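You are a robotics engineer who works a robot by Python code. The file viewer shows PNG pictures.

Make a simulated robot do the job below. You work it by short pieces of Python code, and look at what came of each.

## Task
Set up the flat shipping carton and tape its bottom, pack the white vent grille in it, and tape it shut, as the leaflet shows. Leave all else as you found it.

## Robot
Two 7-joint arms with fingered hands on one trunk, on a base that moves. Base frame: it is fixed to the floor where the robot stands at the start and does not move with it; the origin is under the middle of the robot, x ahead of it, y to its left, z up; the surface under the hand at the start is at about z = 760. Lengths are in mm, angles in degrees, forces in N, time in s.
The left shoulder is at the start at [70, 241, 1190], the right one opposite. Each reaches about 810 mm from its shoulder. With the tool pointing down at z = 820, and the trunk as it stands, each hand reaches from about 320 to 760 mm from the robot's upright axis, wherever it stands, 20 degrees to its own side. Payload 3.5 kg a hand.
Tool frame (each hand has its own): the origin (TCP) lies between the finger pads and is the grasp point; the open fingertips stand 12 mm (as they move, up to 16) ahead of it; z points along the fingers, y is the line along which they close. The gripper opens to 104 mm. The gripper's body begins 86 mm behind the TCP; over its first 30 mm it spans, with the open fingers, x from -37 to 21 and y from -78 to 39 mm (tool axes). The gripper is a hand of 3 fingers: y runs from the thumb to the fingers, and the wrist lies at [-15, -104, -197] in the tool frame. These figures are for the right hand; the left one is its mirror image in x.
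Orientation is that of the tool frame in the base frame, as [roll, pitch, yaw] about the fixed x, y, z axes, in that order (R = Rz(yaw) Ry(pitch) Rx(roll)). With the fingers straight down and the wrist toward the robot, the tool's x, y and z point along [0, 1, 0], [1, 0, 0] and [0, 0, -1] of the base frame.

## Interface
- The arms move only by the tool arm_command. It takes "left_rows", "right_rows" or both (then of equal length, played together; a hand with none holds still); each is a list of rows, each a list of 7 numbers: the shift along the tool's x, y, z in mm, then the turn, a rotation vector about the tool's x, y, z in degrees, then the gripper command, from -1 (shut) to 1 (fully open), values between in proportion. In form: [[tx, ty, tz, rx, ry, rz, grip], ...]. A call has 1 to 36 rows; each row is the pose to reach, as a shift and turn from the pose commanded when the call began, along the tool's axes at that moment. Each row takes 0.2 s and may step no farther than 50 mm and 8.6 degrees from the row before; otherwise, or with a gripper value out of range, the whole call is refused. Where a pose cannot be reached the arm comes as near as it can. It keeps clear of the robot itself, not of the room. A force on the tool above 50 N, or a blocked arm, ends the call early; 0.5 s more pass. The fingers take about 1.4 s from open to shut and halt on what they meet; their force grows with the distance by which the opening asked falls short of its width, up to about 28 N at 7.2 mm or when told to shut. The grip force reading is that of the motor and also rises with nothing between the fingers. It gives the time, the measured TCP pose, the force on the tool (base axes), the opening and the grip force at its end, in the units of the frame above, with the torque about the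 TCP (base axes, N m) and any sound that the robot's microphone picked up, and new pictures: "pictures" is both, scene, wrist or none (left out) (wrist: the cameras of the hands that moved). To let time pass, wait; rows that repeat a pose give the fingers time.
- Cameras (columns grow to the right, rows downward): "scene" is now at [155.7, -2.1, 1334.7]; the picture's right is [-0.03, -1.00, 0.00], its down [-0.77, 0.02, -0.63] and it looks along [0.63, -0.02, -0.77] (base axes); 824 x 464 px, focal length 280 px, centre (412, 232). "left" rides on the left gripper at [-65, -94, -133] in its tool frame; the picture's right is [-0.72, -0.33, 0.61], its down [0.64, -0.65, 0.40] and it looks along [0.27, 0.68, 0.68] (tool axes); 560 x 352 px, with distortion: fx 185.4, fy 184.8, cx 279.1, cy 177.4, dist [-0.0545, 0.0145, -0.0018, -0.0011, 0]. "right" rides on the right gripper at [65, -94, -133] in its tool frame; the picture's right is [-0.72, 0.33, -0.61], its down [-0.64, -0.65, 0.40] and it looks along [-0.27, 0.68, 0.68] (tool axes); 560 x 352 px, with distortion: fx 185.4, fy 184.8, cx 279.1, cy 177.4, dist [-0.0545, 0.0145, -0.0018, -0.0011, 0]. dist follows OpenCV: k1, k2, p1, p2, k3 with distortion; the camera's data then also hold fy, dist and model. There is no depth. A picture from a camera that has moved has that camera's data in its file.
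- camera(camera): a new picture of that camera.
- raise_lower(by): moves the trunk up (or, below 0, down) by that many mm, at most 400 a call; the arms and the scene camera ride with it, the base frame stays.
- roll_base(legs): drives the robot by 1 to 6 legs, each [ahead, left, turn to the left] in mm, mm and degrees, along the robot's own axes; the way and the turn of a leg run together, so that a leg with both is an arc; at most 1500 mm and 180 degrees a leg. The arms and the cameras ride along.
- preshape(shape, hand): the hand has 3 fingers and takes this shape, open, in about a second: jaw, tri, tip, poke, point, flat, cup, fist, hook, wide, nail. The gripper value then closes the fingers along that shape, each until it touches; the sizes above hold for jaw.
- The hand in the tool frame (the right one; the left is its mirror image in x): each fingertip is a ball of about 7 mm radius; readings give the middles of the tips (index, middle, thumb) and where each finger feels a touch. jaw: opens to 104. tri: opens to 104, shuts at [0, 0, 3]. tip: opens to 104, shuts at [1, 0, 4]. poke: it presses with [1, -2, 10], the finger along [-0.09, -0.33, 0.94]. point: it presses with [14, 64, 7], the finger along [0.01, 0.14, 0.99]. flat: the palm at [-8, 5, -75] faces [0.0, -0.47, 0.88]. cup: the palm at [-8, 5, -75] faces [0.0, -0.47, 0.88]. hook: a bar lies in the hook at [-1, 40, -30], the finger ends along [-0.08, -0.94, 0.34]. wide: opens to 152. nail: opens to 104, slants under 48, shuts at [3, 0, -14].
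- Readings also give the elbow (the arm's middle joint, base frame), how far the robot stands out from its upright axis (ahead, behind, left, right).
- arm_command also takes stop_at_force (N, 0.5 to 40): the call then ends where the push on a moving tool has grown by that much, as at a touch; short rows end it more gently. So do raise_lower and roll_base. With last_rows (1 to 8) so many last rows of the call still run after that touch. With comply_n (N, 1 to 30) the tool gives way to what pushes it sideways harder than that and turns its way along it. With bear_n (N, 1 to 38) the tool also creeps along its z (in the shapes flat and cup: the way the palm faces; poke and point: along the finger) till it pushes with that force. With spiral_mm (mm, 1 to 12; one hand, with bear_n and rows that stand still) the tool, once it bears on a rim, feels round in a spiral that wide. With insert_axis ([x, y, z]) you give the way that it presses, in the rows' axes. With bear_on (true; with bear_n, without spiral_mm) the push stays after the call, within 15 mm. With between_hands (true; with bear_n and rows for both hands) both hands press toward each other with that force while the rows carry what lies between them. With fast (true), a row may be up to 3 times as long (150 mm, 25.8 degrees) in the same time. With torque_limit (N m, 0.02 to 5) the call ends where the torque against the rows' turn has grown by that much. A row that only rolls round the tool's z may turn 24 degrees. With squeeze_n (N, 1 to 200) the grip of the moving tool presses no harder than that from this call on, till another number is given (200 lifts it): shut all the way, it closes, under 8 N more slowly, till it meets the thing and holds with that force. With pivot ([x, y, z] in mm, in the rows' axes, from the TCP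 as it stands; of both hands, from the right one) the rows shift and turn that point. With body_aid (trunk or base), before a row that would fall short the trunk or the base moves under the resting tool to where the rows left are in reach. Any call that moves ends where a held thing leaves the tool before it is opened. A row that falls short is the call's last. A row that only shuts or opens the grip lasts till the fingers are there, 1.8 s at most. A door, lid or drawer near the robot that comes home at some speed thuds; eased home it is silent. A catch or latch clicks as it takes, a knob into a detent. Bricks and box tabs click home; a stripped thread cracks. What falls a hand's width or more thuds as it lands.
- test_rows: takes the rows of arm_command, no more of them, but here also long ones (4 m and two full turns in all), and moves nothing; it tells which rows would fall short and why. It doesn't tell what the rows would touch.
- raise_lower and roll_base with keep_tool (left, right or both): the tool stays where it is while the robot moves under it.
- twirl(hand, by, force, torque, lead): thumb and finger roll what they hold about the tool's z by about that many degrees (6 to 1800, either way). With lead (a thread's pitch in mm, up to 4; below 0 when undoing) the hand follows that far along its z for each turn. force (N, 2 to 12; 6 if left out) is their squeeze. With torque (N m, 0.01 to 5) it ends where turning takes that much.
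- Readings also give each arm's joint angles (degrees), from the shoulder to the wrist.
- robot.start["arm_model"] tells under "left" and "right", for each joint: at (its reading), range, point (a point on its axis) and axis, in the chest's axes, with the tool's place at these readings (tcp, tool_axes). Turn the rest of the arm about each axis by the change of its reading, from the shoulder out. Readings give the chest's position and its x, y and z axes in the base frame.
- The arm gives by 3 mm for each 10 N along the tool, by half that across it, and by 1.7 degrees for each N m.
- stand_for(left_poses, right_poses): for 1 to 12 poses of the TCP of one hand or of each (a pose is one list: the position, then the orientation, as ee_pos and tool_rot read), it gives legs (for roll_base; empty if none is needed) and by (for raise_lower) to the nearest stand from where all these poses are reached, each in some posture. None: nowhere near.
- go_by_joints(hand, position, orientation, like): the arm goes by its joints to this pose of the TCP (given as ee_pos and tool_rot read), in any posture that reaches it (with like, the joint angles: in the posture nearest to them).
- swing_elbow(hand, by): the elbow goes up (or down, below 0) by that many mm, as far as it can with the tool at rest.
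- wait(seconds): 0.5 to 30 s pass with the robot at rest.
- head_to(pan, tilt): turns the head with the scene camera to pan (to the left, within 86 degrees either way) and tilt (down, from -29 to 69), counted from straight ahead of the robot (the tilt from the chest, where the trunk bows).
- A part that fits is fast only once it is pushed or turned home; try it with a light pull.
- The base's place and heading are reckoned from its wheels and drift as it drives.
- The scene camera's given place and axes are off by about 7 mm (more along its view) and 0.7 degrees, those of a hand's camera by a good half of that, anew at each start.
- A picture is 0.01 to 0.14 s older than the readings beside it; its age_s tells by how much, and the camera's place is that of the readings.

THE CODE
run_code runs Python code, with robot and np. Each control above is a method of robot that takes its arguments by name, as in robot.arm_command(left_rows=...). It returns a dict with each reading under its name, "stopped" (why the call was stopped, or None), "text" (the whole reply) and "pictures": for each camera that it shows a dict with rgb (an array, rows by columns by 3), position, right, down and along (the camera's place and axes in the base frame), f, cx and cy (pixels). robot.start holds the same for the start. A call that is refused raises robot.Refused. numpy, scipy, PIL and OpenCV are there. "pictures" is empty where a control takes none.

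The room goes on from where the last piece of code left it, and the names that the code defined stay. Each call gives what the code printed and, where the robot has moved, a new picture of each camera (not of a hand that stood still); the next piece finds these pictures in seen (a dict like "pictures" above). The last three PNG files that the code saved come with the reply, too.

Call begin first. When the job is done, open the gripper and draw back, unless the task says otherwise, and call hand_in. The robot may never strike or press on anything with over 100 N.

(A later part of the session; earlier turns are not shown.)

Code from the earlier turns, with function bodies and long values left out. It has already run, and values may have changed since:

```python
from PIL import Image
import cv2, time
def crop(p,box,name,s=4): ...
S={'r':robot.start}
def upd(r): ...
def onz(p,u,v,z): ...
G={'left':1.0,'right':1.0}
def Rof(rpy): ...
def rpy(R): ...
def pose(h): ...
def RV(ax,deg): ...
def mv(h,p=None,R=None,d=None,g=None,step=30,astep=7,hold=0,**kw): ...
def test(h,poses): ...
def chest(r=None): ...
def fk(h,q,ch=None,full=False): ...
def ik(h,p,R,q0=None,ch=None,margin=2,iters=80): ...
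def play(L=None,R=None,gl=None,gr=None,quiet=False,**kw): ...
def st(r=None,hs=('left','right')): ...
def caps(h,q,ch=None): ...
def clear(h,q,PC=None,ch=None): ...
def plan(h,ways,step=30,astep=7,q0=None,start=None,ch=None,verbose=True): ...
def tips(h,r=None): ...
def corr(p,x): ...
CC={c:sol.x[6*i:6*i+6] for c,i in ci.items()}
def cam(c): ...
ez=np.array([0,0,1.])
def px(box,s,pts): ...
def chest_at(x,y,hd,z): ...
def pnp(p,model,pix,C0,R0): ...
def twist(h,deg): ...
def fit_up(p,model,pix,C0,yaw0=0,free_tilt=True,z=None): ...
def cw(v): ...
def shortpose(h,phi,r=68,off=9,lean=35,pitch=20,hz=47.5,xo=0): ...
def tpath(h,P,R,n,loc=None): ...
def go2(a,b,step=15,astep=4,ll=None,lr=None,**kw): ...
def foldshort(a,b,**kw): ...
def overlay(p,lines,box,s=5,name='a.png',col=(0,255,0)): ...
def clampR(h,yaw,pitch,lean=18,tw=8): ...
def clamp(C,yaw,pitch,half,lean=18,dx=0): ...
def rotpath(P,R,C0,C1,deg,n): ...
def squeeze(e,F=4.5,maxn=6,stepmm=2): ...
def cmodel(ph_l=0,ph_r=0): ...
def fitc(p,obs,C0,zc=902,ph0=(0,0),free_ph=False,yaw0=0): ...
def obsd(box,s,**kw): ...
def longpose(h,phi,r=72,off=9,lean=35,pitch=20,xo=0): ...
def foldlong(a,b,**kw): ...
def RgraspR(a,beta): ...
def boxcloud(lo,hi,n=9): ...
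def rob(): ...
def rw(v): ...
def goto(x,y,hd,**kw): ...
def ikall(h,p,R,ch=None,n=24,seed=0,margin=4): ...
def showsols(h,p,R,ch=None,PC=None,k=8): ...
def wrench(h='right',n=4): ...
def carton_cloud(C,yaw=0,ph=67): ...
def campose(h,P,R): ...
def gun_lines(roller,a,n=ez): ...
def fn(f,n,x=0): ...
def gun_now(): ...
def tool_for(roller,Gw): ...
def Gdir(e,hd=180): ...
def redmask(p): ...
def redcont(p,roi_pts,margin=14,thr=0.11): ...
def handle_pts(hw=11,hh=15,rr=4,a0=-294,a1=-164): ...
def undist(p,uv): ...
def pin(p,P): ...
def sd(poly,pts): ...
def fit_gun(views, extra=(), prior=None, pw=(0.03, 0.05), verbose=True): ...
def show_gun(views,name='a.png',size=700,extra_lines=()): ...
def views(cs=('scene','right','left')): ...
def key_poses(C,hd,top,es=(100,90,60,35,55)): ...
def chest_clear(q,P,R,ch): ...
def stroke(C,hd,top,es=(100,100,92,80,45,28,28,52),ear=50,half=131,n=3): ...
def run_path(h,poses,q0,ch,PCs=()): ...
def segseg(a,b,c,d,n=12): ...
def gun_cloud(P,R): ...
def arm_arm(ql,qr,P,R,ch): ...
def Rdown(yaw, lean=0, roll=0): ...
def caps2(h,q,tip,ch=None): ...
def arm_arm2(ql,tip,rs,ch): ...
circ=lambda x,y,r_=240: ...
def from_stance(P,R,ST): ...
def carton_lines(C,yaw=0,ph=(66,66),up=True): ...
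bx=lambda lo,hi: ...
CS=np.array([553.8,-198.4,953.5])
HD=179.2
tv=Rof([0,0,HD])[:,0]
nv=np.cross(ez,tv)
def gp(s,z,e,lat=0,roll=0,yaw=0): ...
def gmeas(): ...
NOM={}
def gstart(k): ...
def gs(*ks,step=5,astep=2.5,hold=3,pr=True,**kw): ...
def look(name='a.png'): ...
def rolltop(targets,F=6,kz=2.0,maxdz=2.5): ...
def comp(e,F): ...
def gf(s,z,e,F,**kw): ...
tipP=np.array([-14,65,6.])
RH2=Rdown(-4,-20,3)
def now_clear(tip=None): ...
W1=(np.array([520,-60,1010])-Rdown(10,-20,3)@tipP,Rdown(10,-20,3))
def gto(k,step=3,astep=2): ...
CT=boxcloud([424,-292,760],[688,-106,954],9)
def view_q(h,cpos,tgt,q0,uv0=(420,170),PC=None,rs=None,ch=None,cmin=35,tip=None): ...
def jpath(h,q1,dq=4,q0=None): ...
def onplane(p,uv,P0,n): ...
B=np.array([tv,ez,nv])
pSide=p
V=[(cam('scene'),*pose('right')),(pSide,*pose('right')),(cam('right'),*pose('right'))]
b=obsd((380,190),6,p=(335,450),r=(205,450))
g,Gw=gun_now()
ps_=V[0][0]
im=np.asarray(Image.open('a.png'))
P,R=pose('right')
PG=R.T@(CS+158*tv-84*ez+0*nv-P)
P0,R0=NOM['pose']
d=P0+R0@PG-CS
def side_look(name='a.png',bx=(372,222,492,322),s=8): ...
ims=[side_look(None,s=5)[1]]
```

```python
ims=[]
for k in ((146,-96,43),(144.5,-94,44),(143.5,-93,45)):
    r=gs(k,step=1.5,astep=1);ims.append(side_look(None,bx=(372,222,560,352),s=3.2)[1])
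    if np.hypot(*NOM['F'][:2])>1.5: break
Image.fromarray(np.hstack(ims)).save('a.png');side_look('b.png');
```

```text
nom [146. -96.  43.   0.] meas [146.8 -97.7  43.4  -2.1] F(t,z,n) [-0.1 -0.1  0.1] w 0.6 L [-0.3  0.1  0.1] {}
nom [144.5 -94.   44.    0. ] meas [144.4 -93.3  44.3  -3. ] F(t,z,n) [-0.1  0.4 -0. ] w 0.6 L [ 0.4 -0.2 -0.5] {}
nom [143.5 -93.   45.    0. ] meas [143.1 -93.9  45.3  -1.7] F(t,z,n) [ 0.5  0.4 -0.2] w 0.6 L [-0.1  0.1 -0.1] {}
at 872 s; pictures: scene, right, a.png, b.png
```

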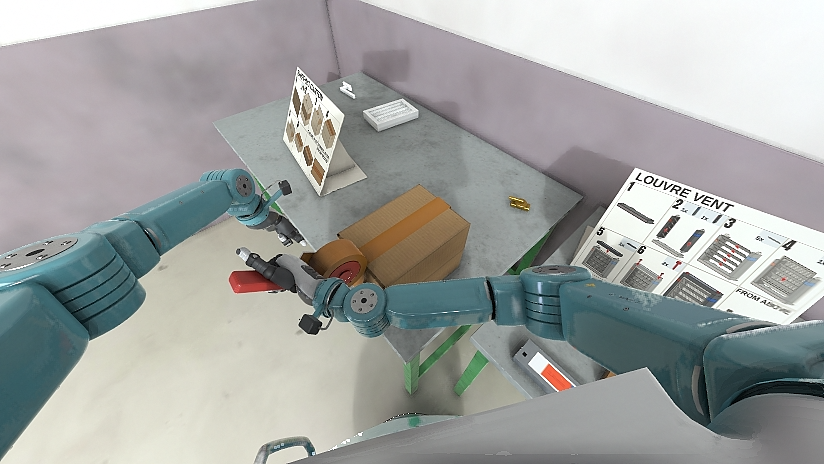

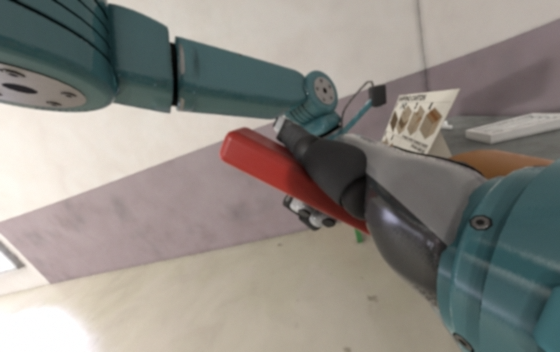

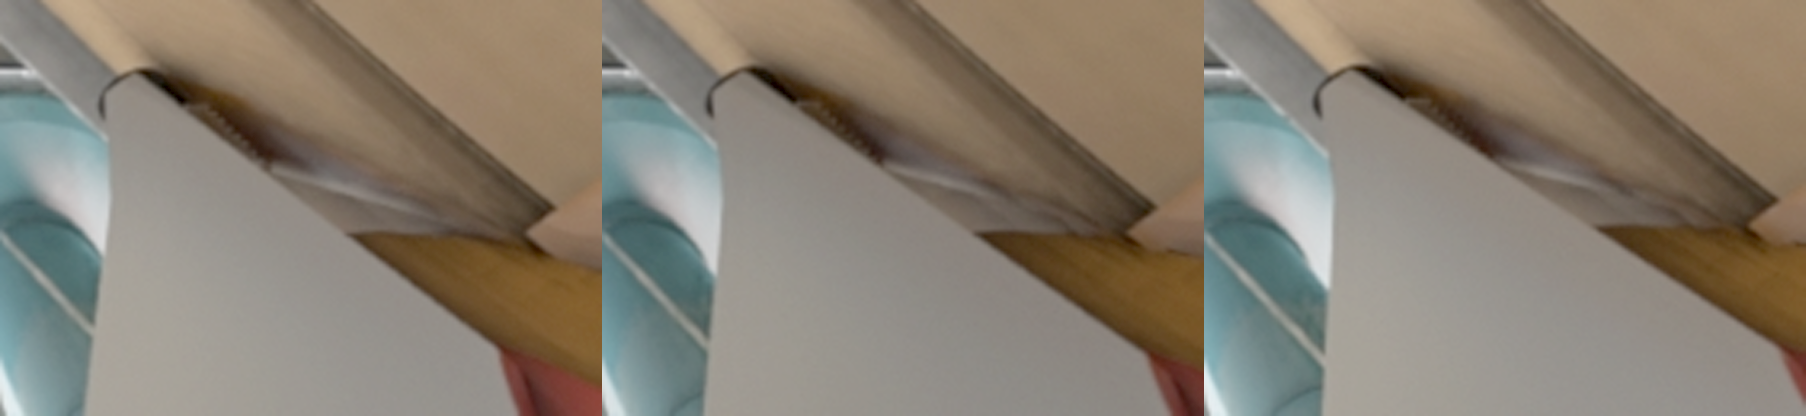

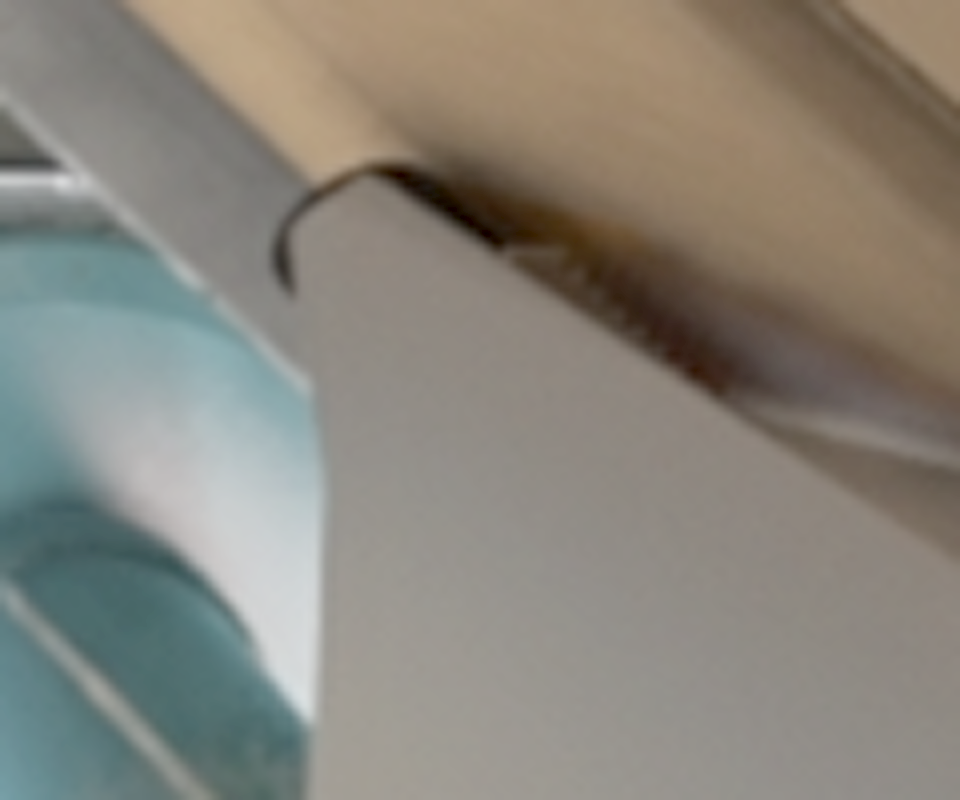

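```python
ims=[]
for k in ((152,-90,45),(156,-62,50),(158,-56,63)):
    r=gs(k,step=3,astep=1.5);ims.append(side_look(None,bx=(372,222,560,352),s=3.2)[1]);print('   ',now_clear())
    if np.hypot(*NOM['F'][:2])>1.5 or now_clear()[0]<15: break
Image.fromarray(np.hstack(ims)).save('a.png');side_look('b.png',bx=(400,240,520,340));
```

```text
nom [152. -90.  45.   0.] meas [150.2 -90.8  45.2  -1.8] F(t,z,n) [ 0.3 -0.3 -0.3] w 0.6 L [ 0.2  0.  -0.1] {}
    (51, 'fore-gun', 0)
nom [156. -62.  50.   0.] meas [157.6 -64.   50.3  -1.7] F(t,z,n) [-0.3  0.5  0.1] w 0.6 L [ 0.3 -0.   0. ] {}
    (31, 'fore-gun', 0)
nom [158. -56.  63.   0.] meas [158.5 -55.8  63.2  -0.7] F(t,z,n) [ 0.3  0.1 -0.2] w 0.5 L [-0.1 -0.1  0. ] {}
    (68, 'fore-gun', 0)
at 879 s; pictures: scene, right, a.png, b.png
```

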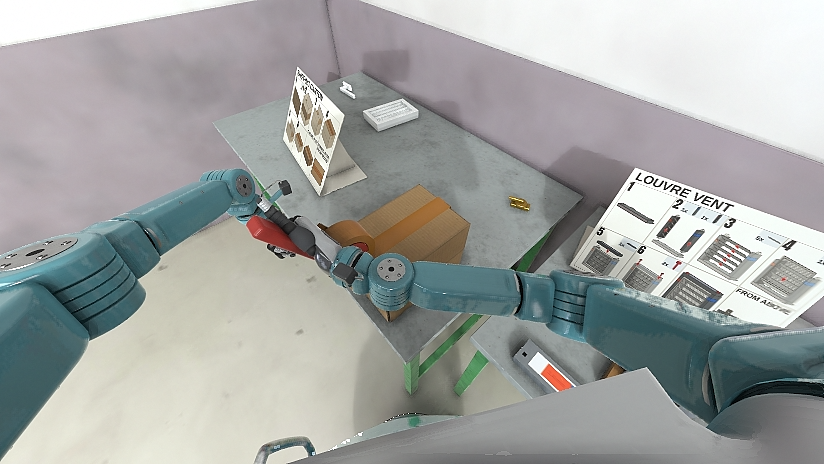

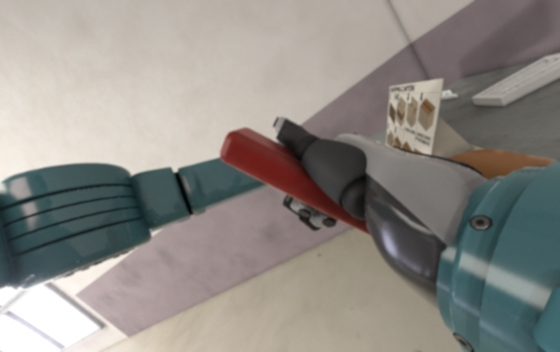

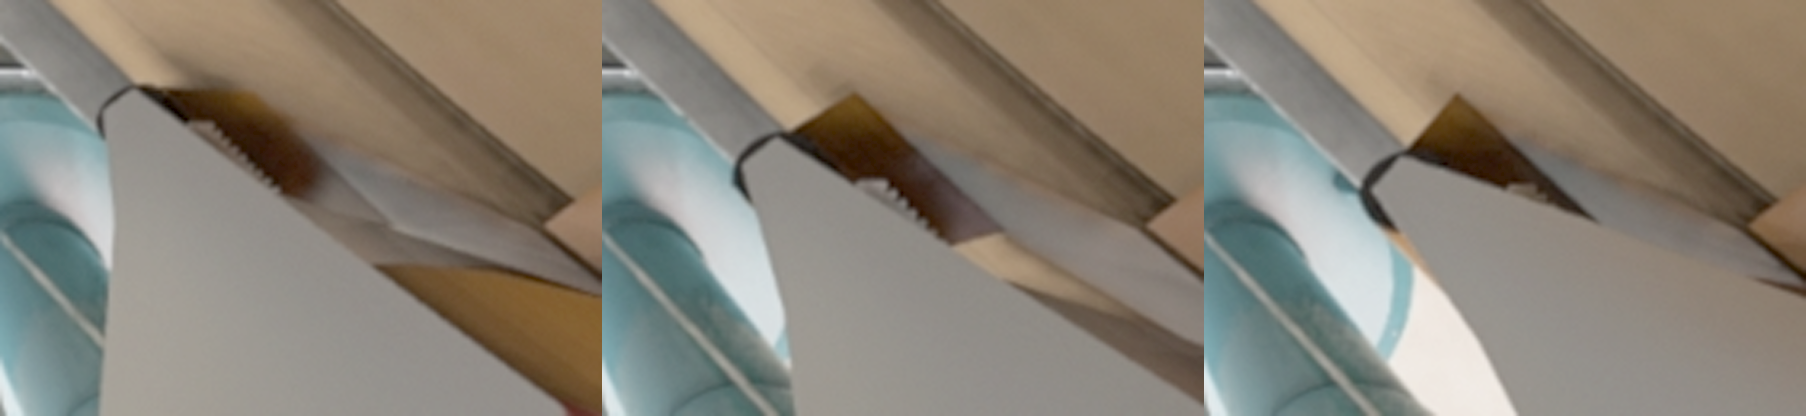

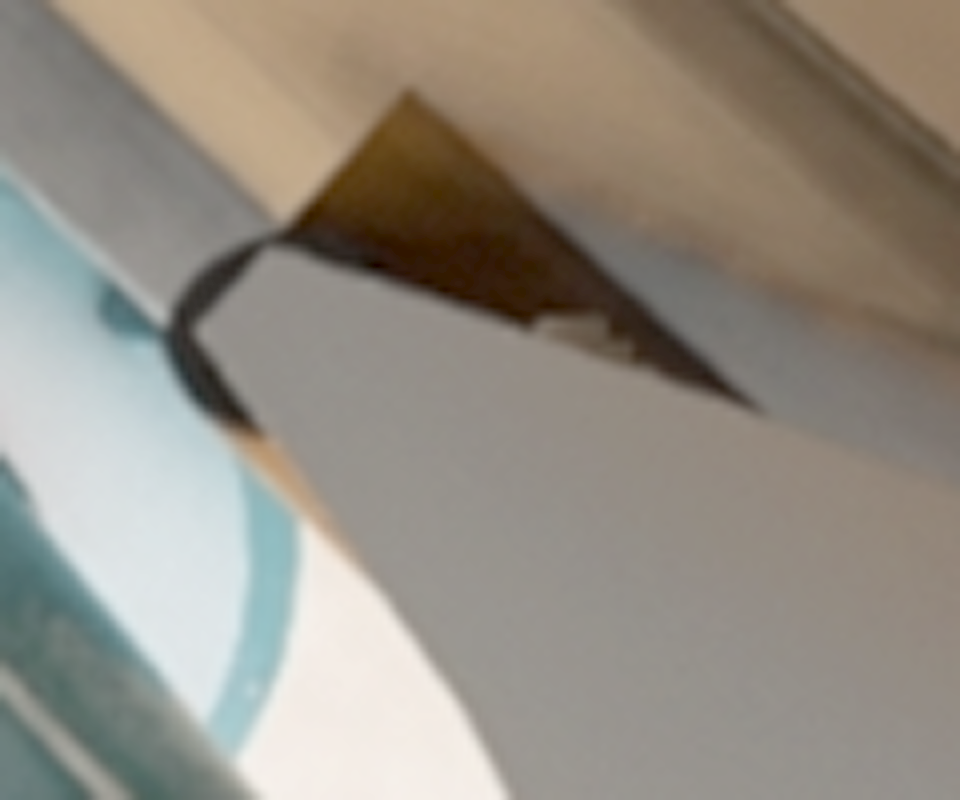

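```python
ims=[]
gs((153,-54,55),step=2,astep=1.5)
for s in (148,144,141,138):
    r=gs(dict(s=s),step=1.5);ims.append(side_look(None,bx=(410,240,540,340),s=3.5)[1])
    if r.get('heard'): break
Image.fromarray(np.hstack(ims)).save('a.png');side_look('b.png',bx=(410,230,560,350));
```

```text
nom [153. -54.  55.   0.] meas [153.2 -55.9  55.2  -2.4] F(t,z,n) [-0.1  0.1 -0.3] w 0.3 L [-0.1 -0.1  0.3] {}
nom [148. -54.  55.   0.] meas [148.4 -55.   55.2  -1.4] F(t,z,n) [ 0.1 -0.   0.1] w 0.3 L [0.1 0.2 0.1] {}
nom [144. -54.  55.   0.] meas [143.2 -53.5  55.2  -1. ] F(t,z,n) [-0.1 -0.1 -0.4] w 0.3 L [-0.1  0.1 -0. ] {}
nom [141. -54.  55.   0.] meas [143.5 -55.2  55.4  -0.9] F(t,z,n) [ 0.4  0.3 -0.1] w 0.3 L [ 0.3 -0.2 -0.4] {}
nom [138. -54.  55.   0.] meas [139.1 -56.2  55.4  -1.3] F(t,z,n) [ 0.5  0.2 -0.6] w 0.3 L [ 0.2 -0.3  0.1] {}
at 886 s; pictures: scene, right, a.png, b.png
```

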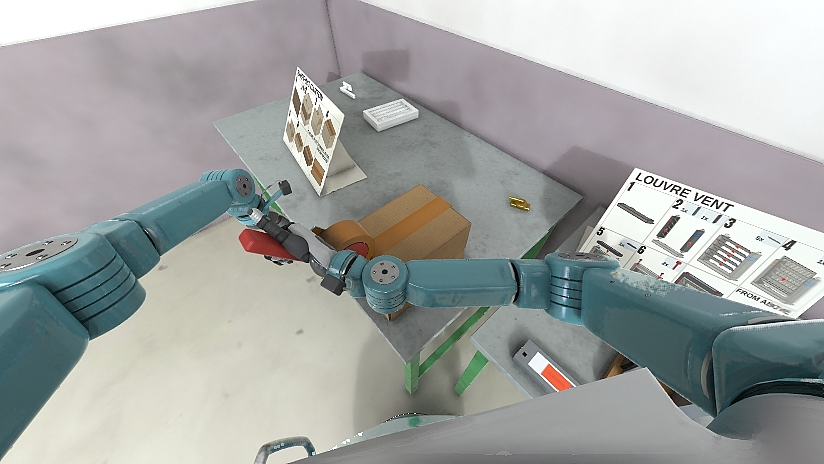

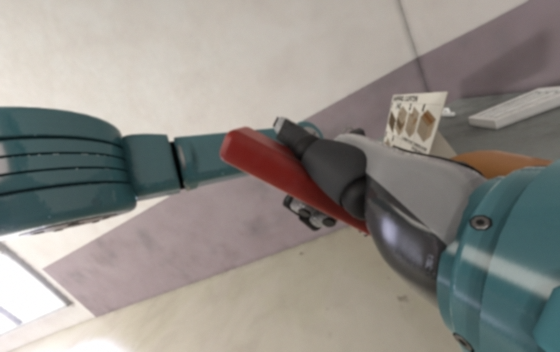

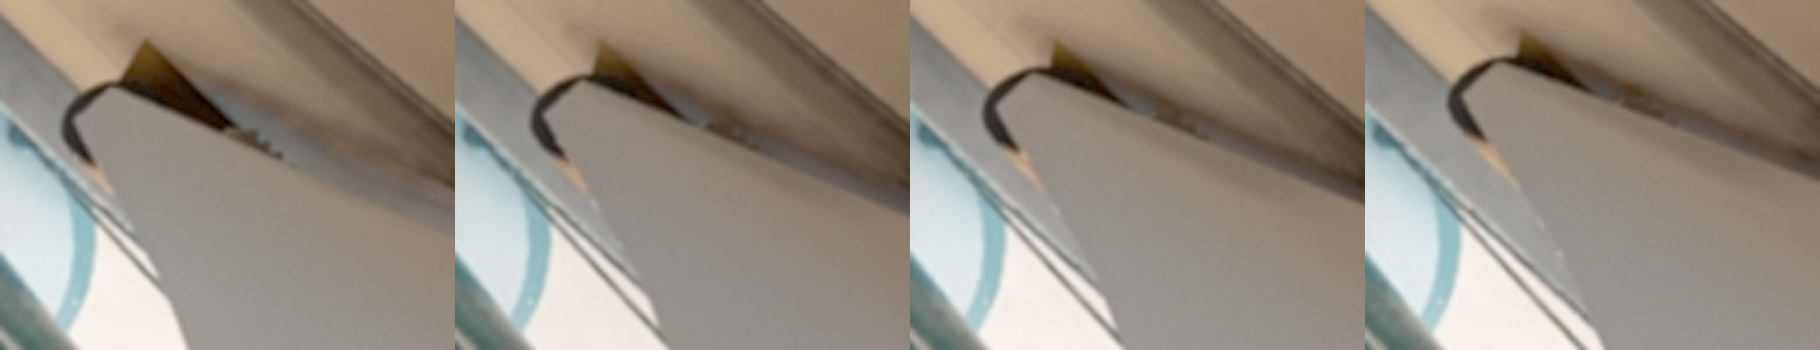

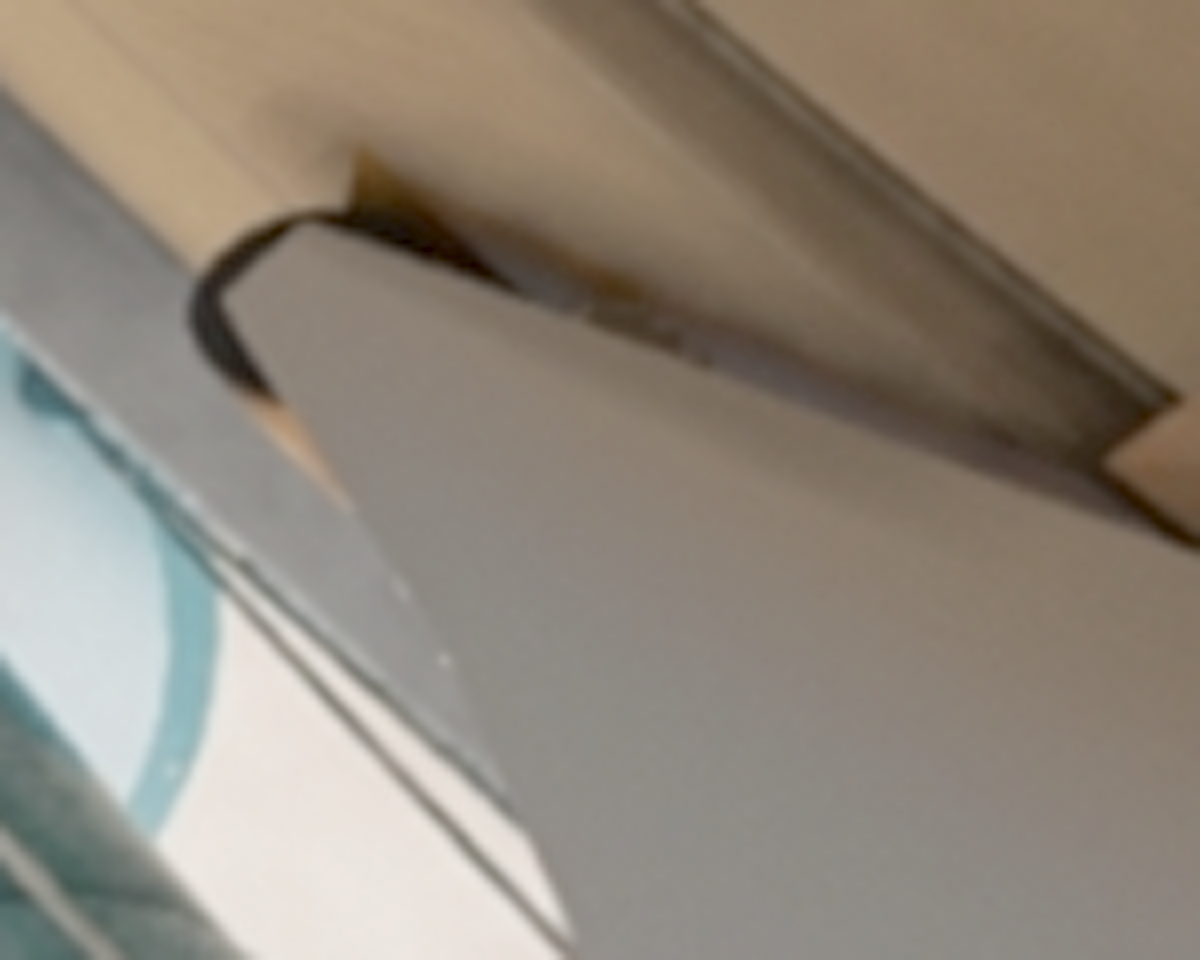

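```python
gs(dict(s=143),step=2)
rs=[(0,caps('right',S['r']['right_joint angles']),gun_cloud(*pose('right')))]
TP2=np.array([590,-190,954.]);W2=(TP2+[0,0,30]-RH2@tipP,RH2);W0=(W1[0]+[-90,70,10],W1[1])
pl=plan('left',[W0,W1,W2],step=25,astep=5,verbose=False);q=S['r']['left_joint angles'];worst=(999,)
for P,R in pl:
    q,e=ik('left',P,R,q);worst=min(worst,arm_arm2(q,tipP,rs,chest()),clear('left',q,CT)+(0,) if (P+R@tipP)[2]<980 else (999,))
print(worst,q.round())
if worst[0]>20:
  for i in range(0,len(pl),3):
    r=play(L=pl[i:i+3],quiet=True);c=now_clear();print(np.round(r['left_elbow']),c,tips('left')[0].round())
    if r['stopped'] or c[0]<15: break
```

```text
nom [143. -54.  55.   0.] meas [143.2 -54.2  55.2  -1.9] F(t,z,n) [ 0.1 -0.  -0. ] w 0.3 L [-0.1  0.1 -0.3] {}
(48, 'fore-gun', 0) [ 84.  -8. -92.  44.  85. -66. -14.]
[ 121. -187. 1223.] (53, 'fore-gun', 0) [383.   8. 893.]
[ 129. -184. 1239.] (57, 'fore-gun', 0) [399.  12. 923.]
[ 134. -183. 1255.] (66, 'fore-gun', 0) [411.  16. 953.]
[ 127. -180. 1270.] (83, 'cam-palm', 0) [420.  13. 988.]
[ 128. -175. 1284.] (94, 'cam-palm', 0) [ 426.   13. 1015.]
[ 151. -187. 1290.] (83, 'cam-palm', 0) [ 467.  -19. 1023.]
[ 191. -208. 1284.] (68, 'fore-gun', 0) [ 518.  -58. 1015.]
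[ 208. -220. 1277.] (56, 'thumb-gun', 0) [ 558. -124. 1005.]
[ 234. -241. 1270.] (56, 'fore-gun', 0) [ 589. -189.  991.]
at 897 s; pictures: scene, right, left
```

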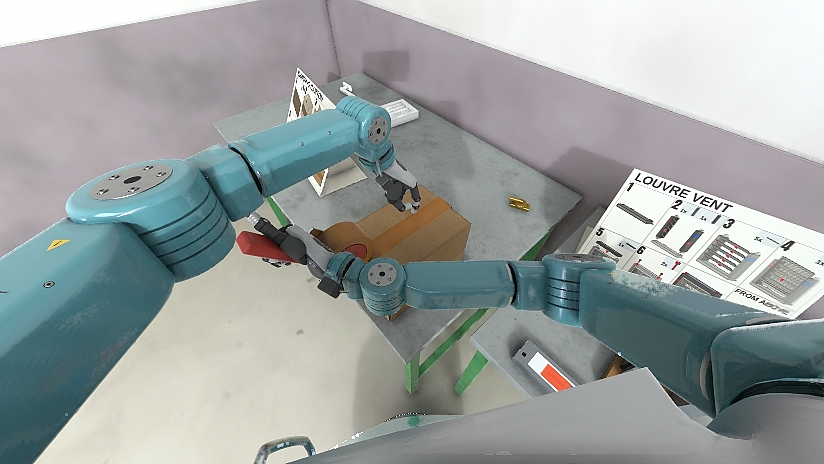

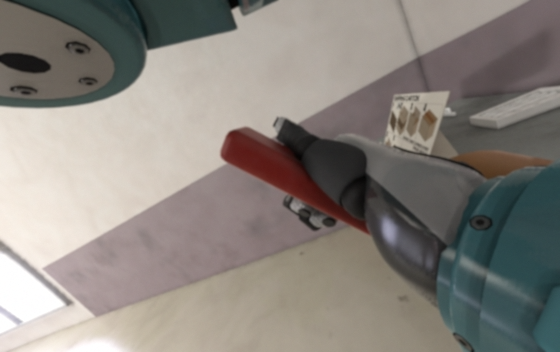

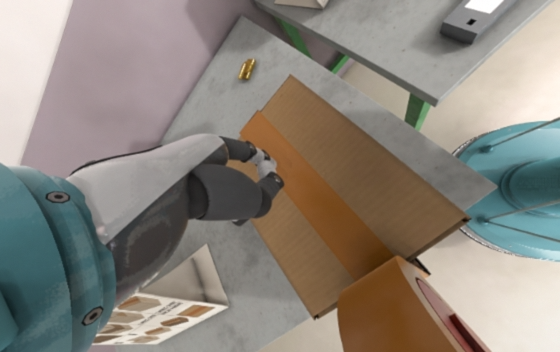

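```python
r=mv('left',d=[0,0,-24],step=6,hold=2,quiet=True)
for k in range(10):
    r=mv('left',d=[-1,0,-3],step=2,hold=3,quiet=True)
    if r['left_mean force'][2]>14: break
print(r['left_mean force'],now_clear())
OFF=np.array([0.,0.])
for F in (1,2.5,4,5.5,7,8.5):
    r=gf(139,-54,54-0.85*F,(F,0),step=2,astep=1)
    if r.get('heard') or NOM['F'][0]>9.5: break
p=cam('left');crop(p,(330,190,510,350),'a.png',5);print(now_clear())
```

```text
[-3.15, -0.49, 17.94] (34, 'fore-gun', 0)
nom [136.1 -52.1  53.2   0. ] meas [137.4 -52.1  53.7  -1. ] F(t,z,n) [0.4 0.1 0.1] w 0.3 L [ 3.2 18.   0.1] {}
nom [131.9 -49.2  51.9   0. ] meas [135.  -50.7  52.6   0.2] F(t,z,n) [ 1.5 -0.2 -0.3] w 0.3 L [ 2.3 16.9 -0.4] {}
nom [128.  -46.3  50.6   0. ] meas [131.  -48.3  51.3   0.3] F(t,z,n) [ 2.5  0.4 -0. ] w 0.3 L [ 2.6 17.3 -0.4] {'heard': 'snap'}
(40, 'fore-gun', 0)
at 911 s; pictures: scene, right, left, a.png
```

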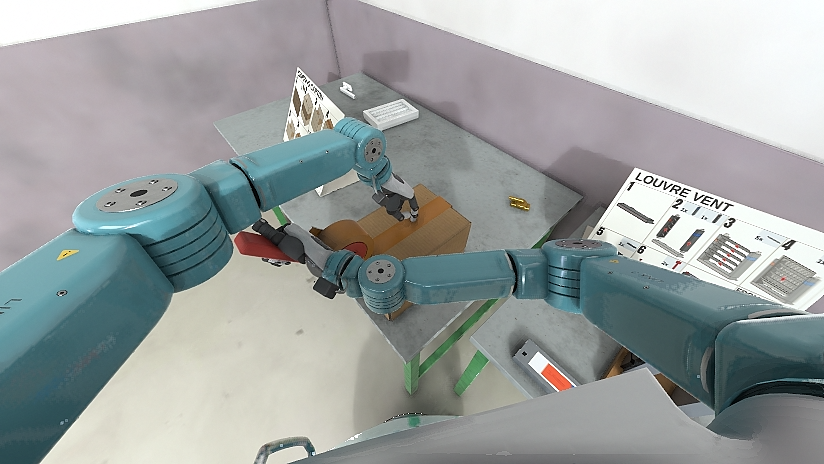

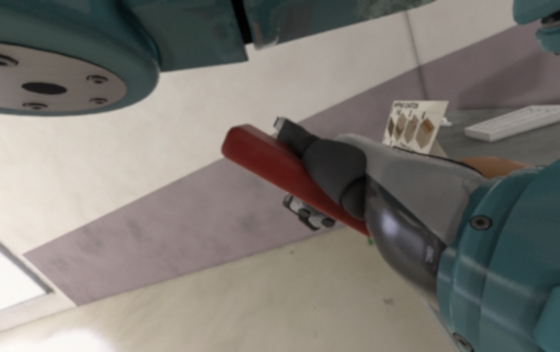

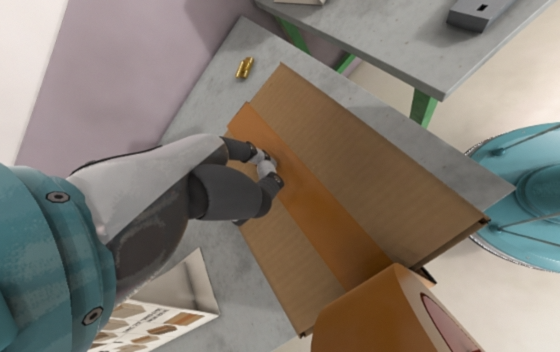

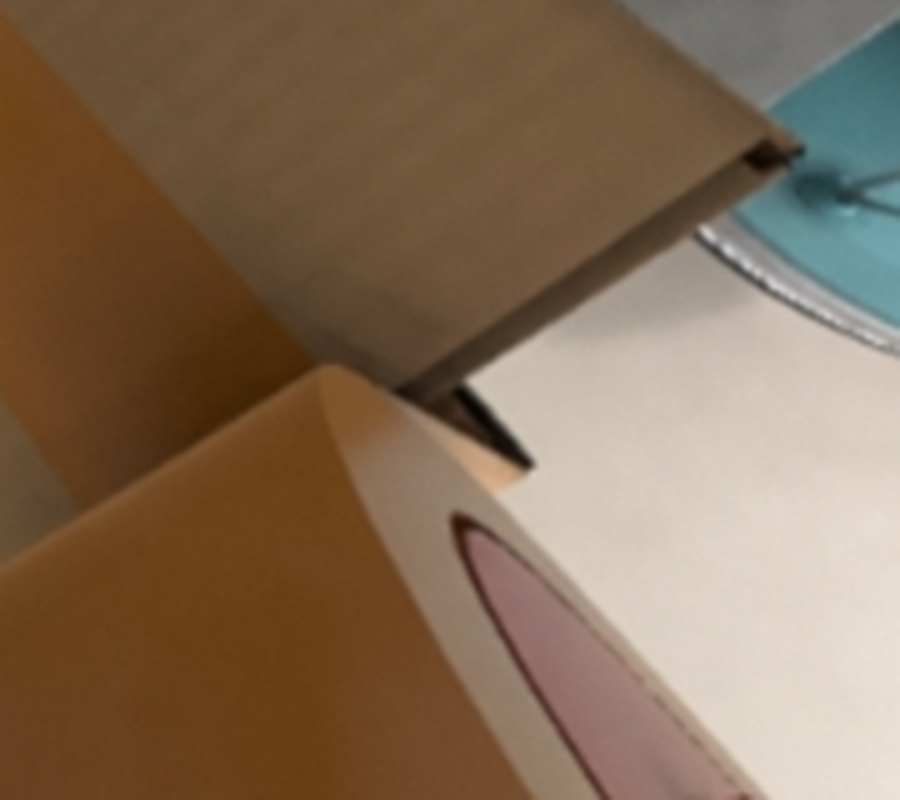

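```python
gs((143,-54,53),step=3);gs((175,-60,48),step=5)
r=mv('left',d=[0,0,14],step=3,quiet=True);r=mv('left',d=[0,0,30],step=10,quiet=True)
r=mv('left',*W1,step=20,quiet=True);r=mv('left',*W0,step=20,quiet=True);print(now_clear())
r=mv('left',W0[0]+[-60,30,0],RV(ez,-25)@W0[1],step=20,quiet=True);print(now_clear())
gs((205,-70,48),step=6)
p=cam('left');Image.fromarray(np.asarray(p['rgb'],np.uint8)).resize((1680,1056),Image.LANCZOS).save('a.png')
```

```text
nom [143. -54.  53.   0.] meas [141.6 -55.   53.2  -0.9] F(t,z,n) [-0.4 -0.3  0.2] w 0.3 L [ 2.9 17.6  0. ] {}
nom [175. -60.  48.   0.] meas [175.  -59.9  48.3  -4.2] F(t,z,n) [ 0.2 -0.1 -0.2] w 0.2 L [ 2.8 17.4  0. ] {}
OFF left [-3.   1.2 -7.4] 2.2
L [525.9, -172.7, 986.7] [-160.1, -3.0, 85.9] F [-1.0, -0.5, -0.1] T [0.02, 0.0, 0.03] w 0.0 gf 0.2 q [81, -7, -93, 45, 84, -63, -14]
   right_touch : [[7.0, -12.0, -54.6], [-8.8, -11.6, -60.4], [20.3, -7.9, -72.9]]
(108, 'fore-gun', 0)
(118, 'fore-gun', 0)
nom [205. -70.  48.   0.] meas [204.4 -70.4  48.3  -2.7] F(t,z,n) [ 0.2  0.2 -0.1] w 0.2 L [0.  0.  0.1] {}
at 925 s; pictures: scene, right, left, a.png
```

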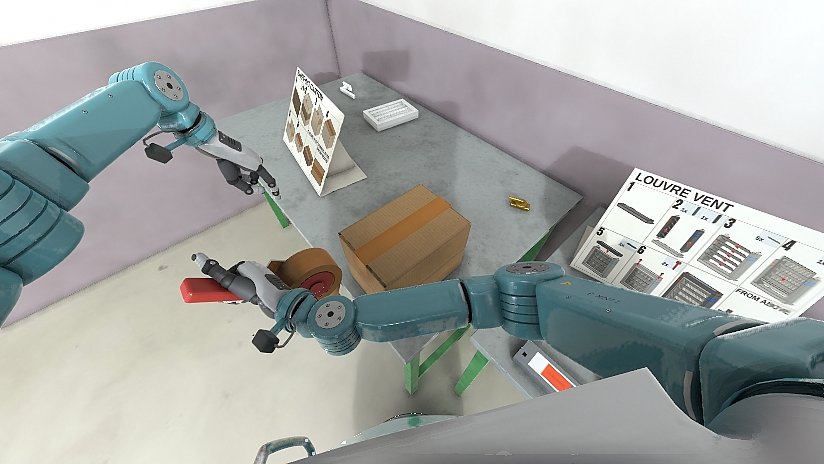

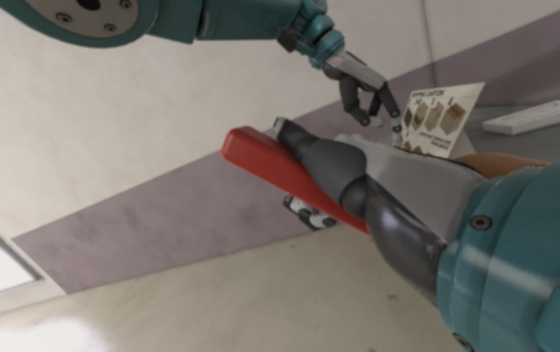

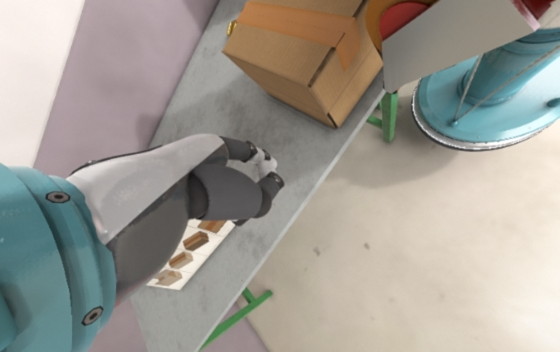

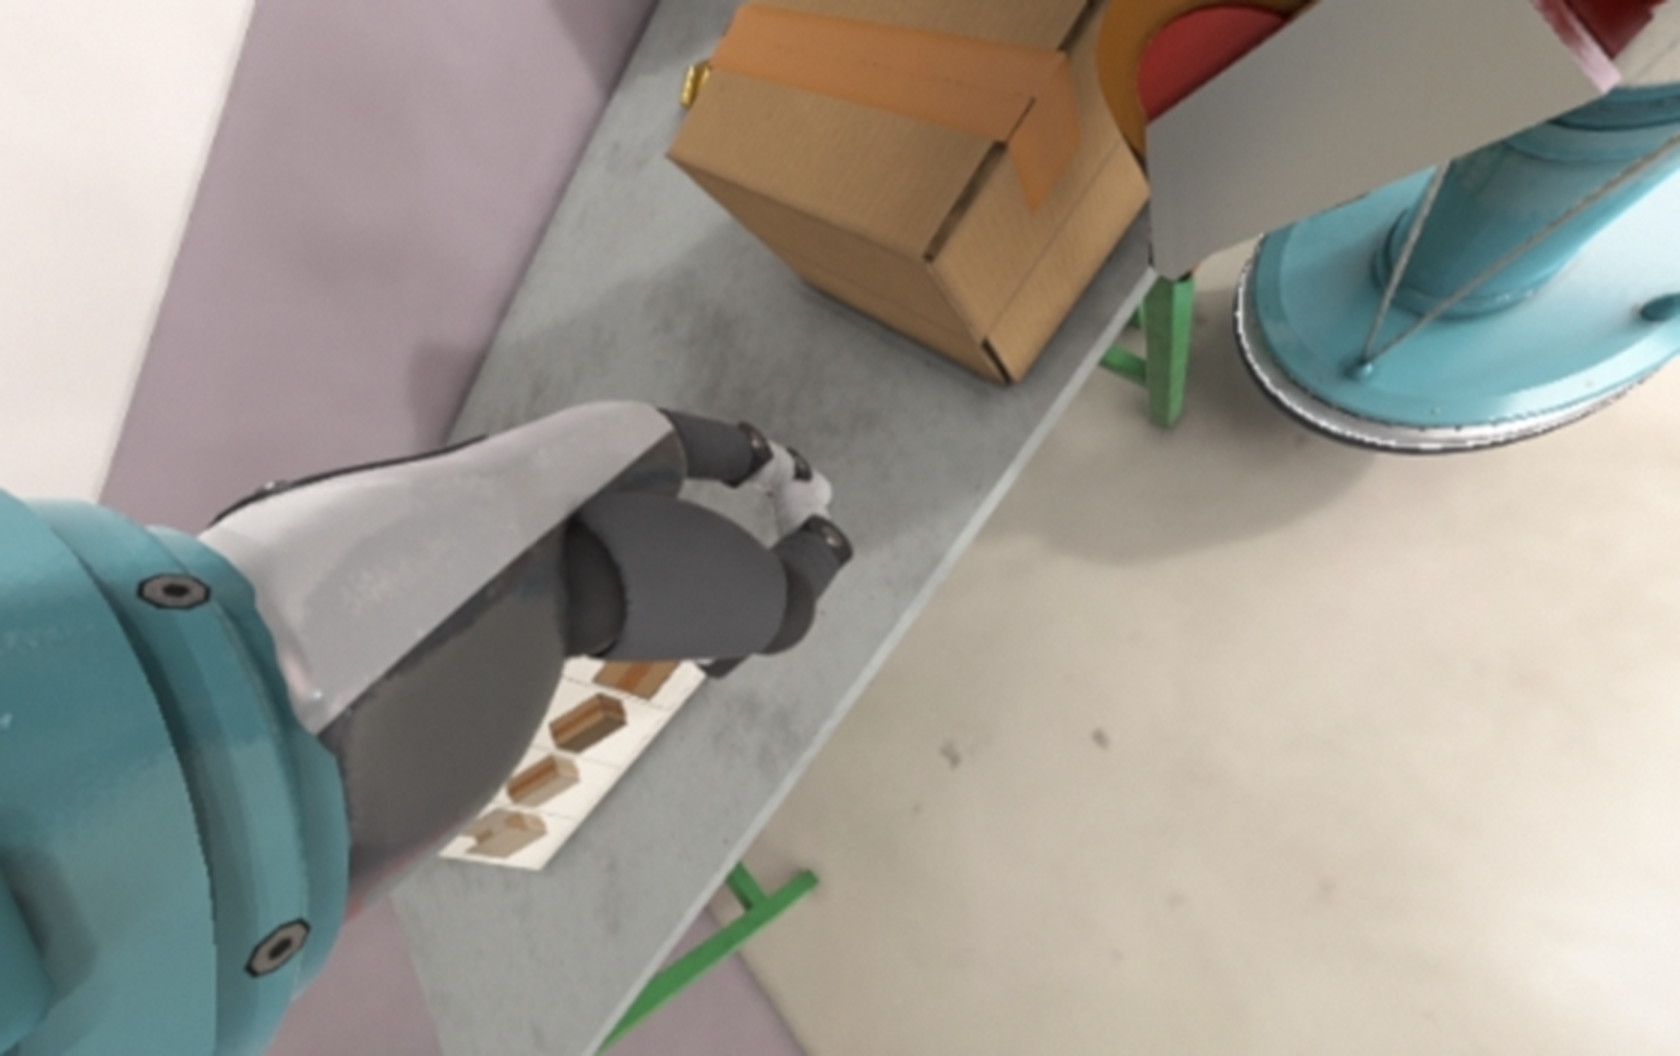

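```python
STA=tuple(S['r']['robot x, y, heading'])
r=mv('left',d=[-40,90,0],step=25,quiet=True)
r=goto(-120,-600,61.5)
o,Rb=rob()
Pc,Rcar=tool_for(rw([470,-60,900]),Gdir(90,61.5+125))
pl=plan('right',[(Pc,Rcar)],step=20,astep=5);print(test('right',pl))
q=S['r']['right_joint angles'];w=(999,)
for P,R in pl:
    q,e=ik('right',P,R,q);w=min(w,arm_arm2(S['r']['left_joint angles'],tipP,[(0,caps('right',q),gun_cloud(P,R))],chest()),(round(chest_clear(q,P,R,chest())),'chest'))
print(w)
```

```text
OFF left [ 35.  -77.4  -0.2] 0.3
L [304.0, 54.9, 1049.7] [-160.3, -3.0, 75.1] F [-0.3, 0.1, 0.5] T [-0.05, -0.02, 0.02] w 0.0 gf 0.1 q [87, 10, -79, 14, 95, -79, -76]
   left hand out of reach, approached as far as the arm can : row 1 (row 1: the arm is stretched; short by 11.0 mm and 0.0 degrees)
   right_touch : [[7.1, -11.9, -54.7], [-9.9, -11.2, -59.9], [21.2, -8.4, -72.9]]
base [-112.5, -606.2, 61.5] None chest [-105.4, -588.4, 1323.5]
  [ 140. -198. 1141.] q [ 23.  25. -34.  90. 143. -33.  -2.] err 0.0 leaflet (584, 'palm')
every row is in reach
right fingertips at the last pose, as now bent (base frame): [[185.0, -226.0, 1131.0], [186.0, -226.0, 1114.0], [211.0, -167.0, 1172.0]]
(84, 'chest')
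at 929 s; pictures: scene, right, left
```

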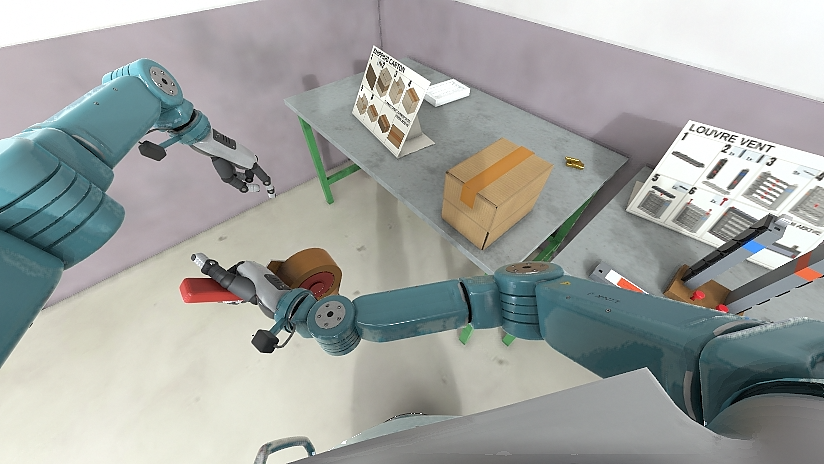

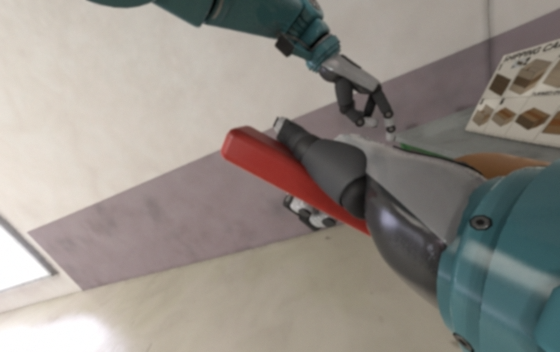

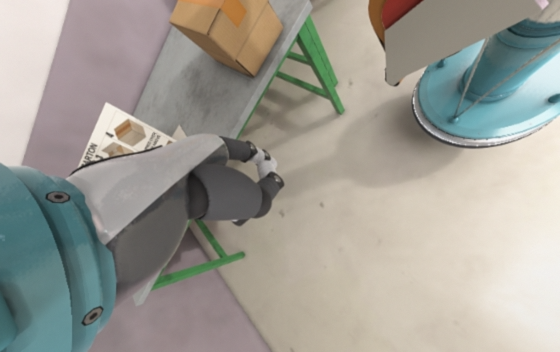

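```python
r=play(R=pl)
qL=[10,28,9,83,112,-72,-86];P,R=fk('left',qL)
r=upd(robot.go_by_joints(hand='left',position=[float(a) for a in P],orientation=[float(a) for a in rpy(R)],like=qL));st(r,['left'])
r=upd(robot.preshape(shape='flat',hand='left'));G['left']=1
r=upd(robot.roll_base(legs=[[-60,110,0],[0,0,-61.5]]));print(r['robot x, y, heading'],r['stopped'],r['stands out'])
r=goto(-260,420,0)
r=upd(robot.head_to(pan=-15,tilt=45));pS4=corr(r['pictures']['scene'],CC['scene'])
```

```text
R [143.1, -198.9, 1140.2] [-6.0, -70.4, -11.9] F [0.6, 0.1, -4.4] T [0.11, 0.34, 0.01] w 0.0 gf 27.7 q [23, 24, -31, 90, 138, -34, 1]
   right_touch : [[7.0, -13.2, -55.6], [-8.7, -11.4, -61.7], [19.3, -11.4, -75.7]]
L [-117.2, -73.2, 1015.2] [129.4, -1.7, 90.8] F [-0.1, -0.5, -0.4] T [0.0, 0.01, -0.04] w 0.0 gf 0.1 q [10, 27, 10, 83, 111, -73, -86]
   right_touch : [[6.8, -12.9, -55.4], [-9.1, -11.5, -61.1], [18.5, -11.4, -75.7]]
[-233.2, -606.5, -2.9] None [553.0, 240.0, 504.0, 421.0]
base [-264.4, 414.8, -0.9] None chest [-247.2, 413.0, 1323.3]
at 947 s; pictures: scene, right, left
```

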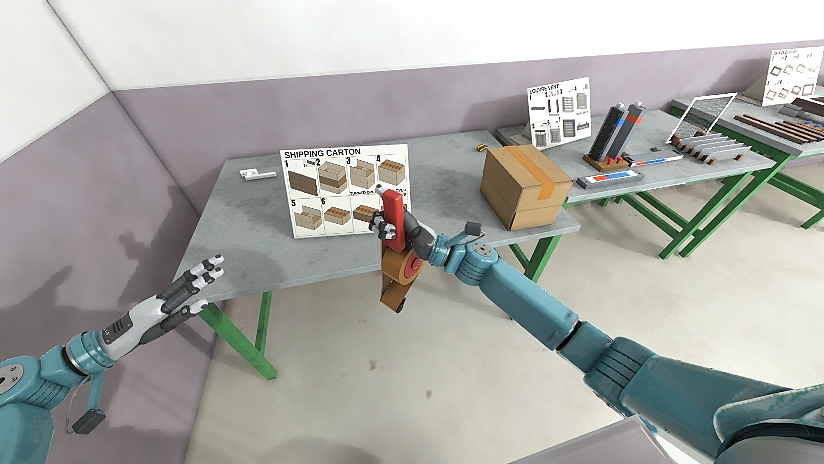

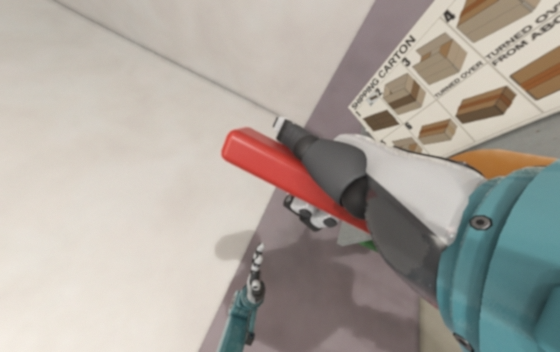

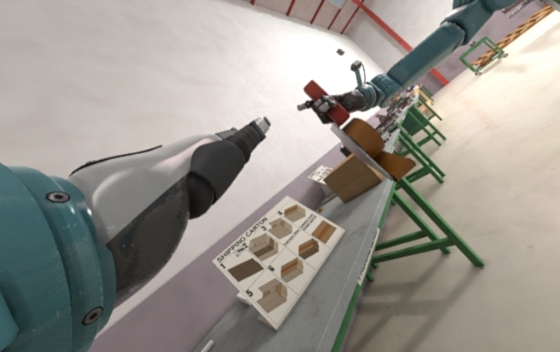

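```python
V=views();PG,RG=fit_gun(V);PG,RG=fit_gun(V);show_gun(V,'a.png',600)
LF=[[[520,239,761],[570,659,761],[718,637,1024],[669,218,1024],[520,239,761]],[[410,-381,760.5],[401,-20,760.5],[390,330,760.5]]]
overlay(V[0][0],LF+carton_lines([562,-198,902],-1,(90,90)),(260,120,600,290),5,'b.png')
def Gflat(hd):
    a=Rof([0,0,hd])[:,0];return np.stack([a,np.cross(ez,a),ez],1)
Pf,Rf=tool_for([525,55,790],Gflat(-25));print(Pf.round(),np.round(rpy(Rf)))
for z in (1200,1260):
    print(z);s=showsols('right',Pf,Rf,chest_at(-114,423,0,z),k=4)
```

```text
gun shift(a,u,n) [-2.1  4.9  1.4] rot [-3.5 -1.1  0.1] roller moved (gun axes) [-2.1  5.5  7.5] npts [173, 248, 83]
gun shift(a,u,n) [ 0. -0.  0.] rot [-0. -0. -0.] roller moved (gun axes) [ 0. -0.  0.] npts [173, 248, 83]
crop (333, 179) scale 4.225
crop (210, 2) scale 1.714
crop (292, 66) scale 4.615
[297. 135. 759.] [-116.   -9.  136.]
1200
   q [  43.  -16.   27.   60.  -48. -108.  -65.] elbow [145. 254. 972.] marg 7 (126, 'wr') 
   q [  53.   23.  -58.   60.   49. -107.  -19.] elbow [ 171.   87. 1007.] marg 8 (125, 'wr') 
   q [ 69.  27. -92.  60.  77. -93. -12.] elbow [ 202.   71. 1061.] marg 22 (125, 'wr') 
   q [  91.   16. -143.   60.  -60.   68.  164.] elbow [ 245.  114. 1140.] marg 4 (126, 'wr') 
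1260
   q [ 48.   2. -17.  29.   3. -97. -41.] elbow [ 165.  178. 1054.] marg 18 (125, 'wr') 
   q [ 52.   9. -52.  29.  38. -93. -32.] elbow [ 174.  156. 1067.] marg 22 (125, 'wr') 
   q [ 63.  12. -97.  29.  81. -83. -26.] elbow [ 193.  146. 1094.] marg 27 (125, 'wr') 
   q [  72.    7. -143.   30.  125.  -72.  -29.] elbow [ 210.  163. 1120.] marg 4 (126, 'wr')
at 947 s; pictures: a.png, b.png
```

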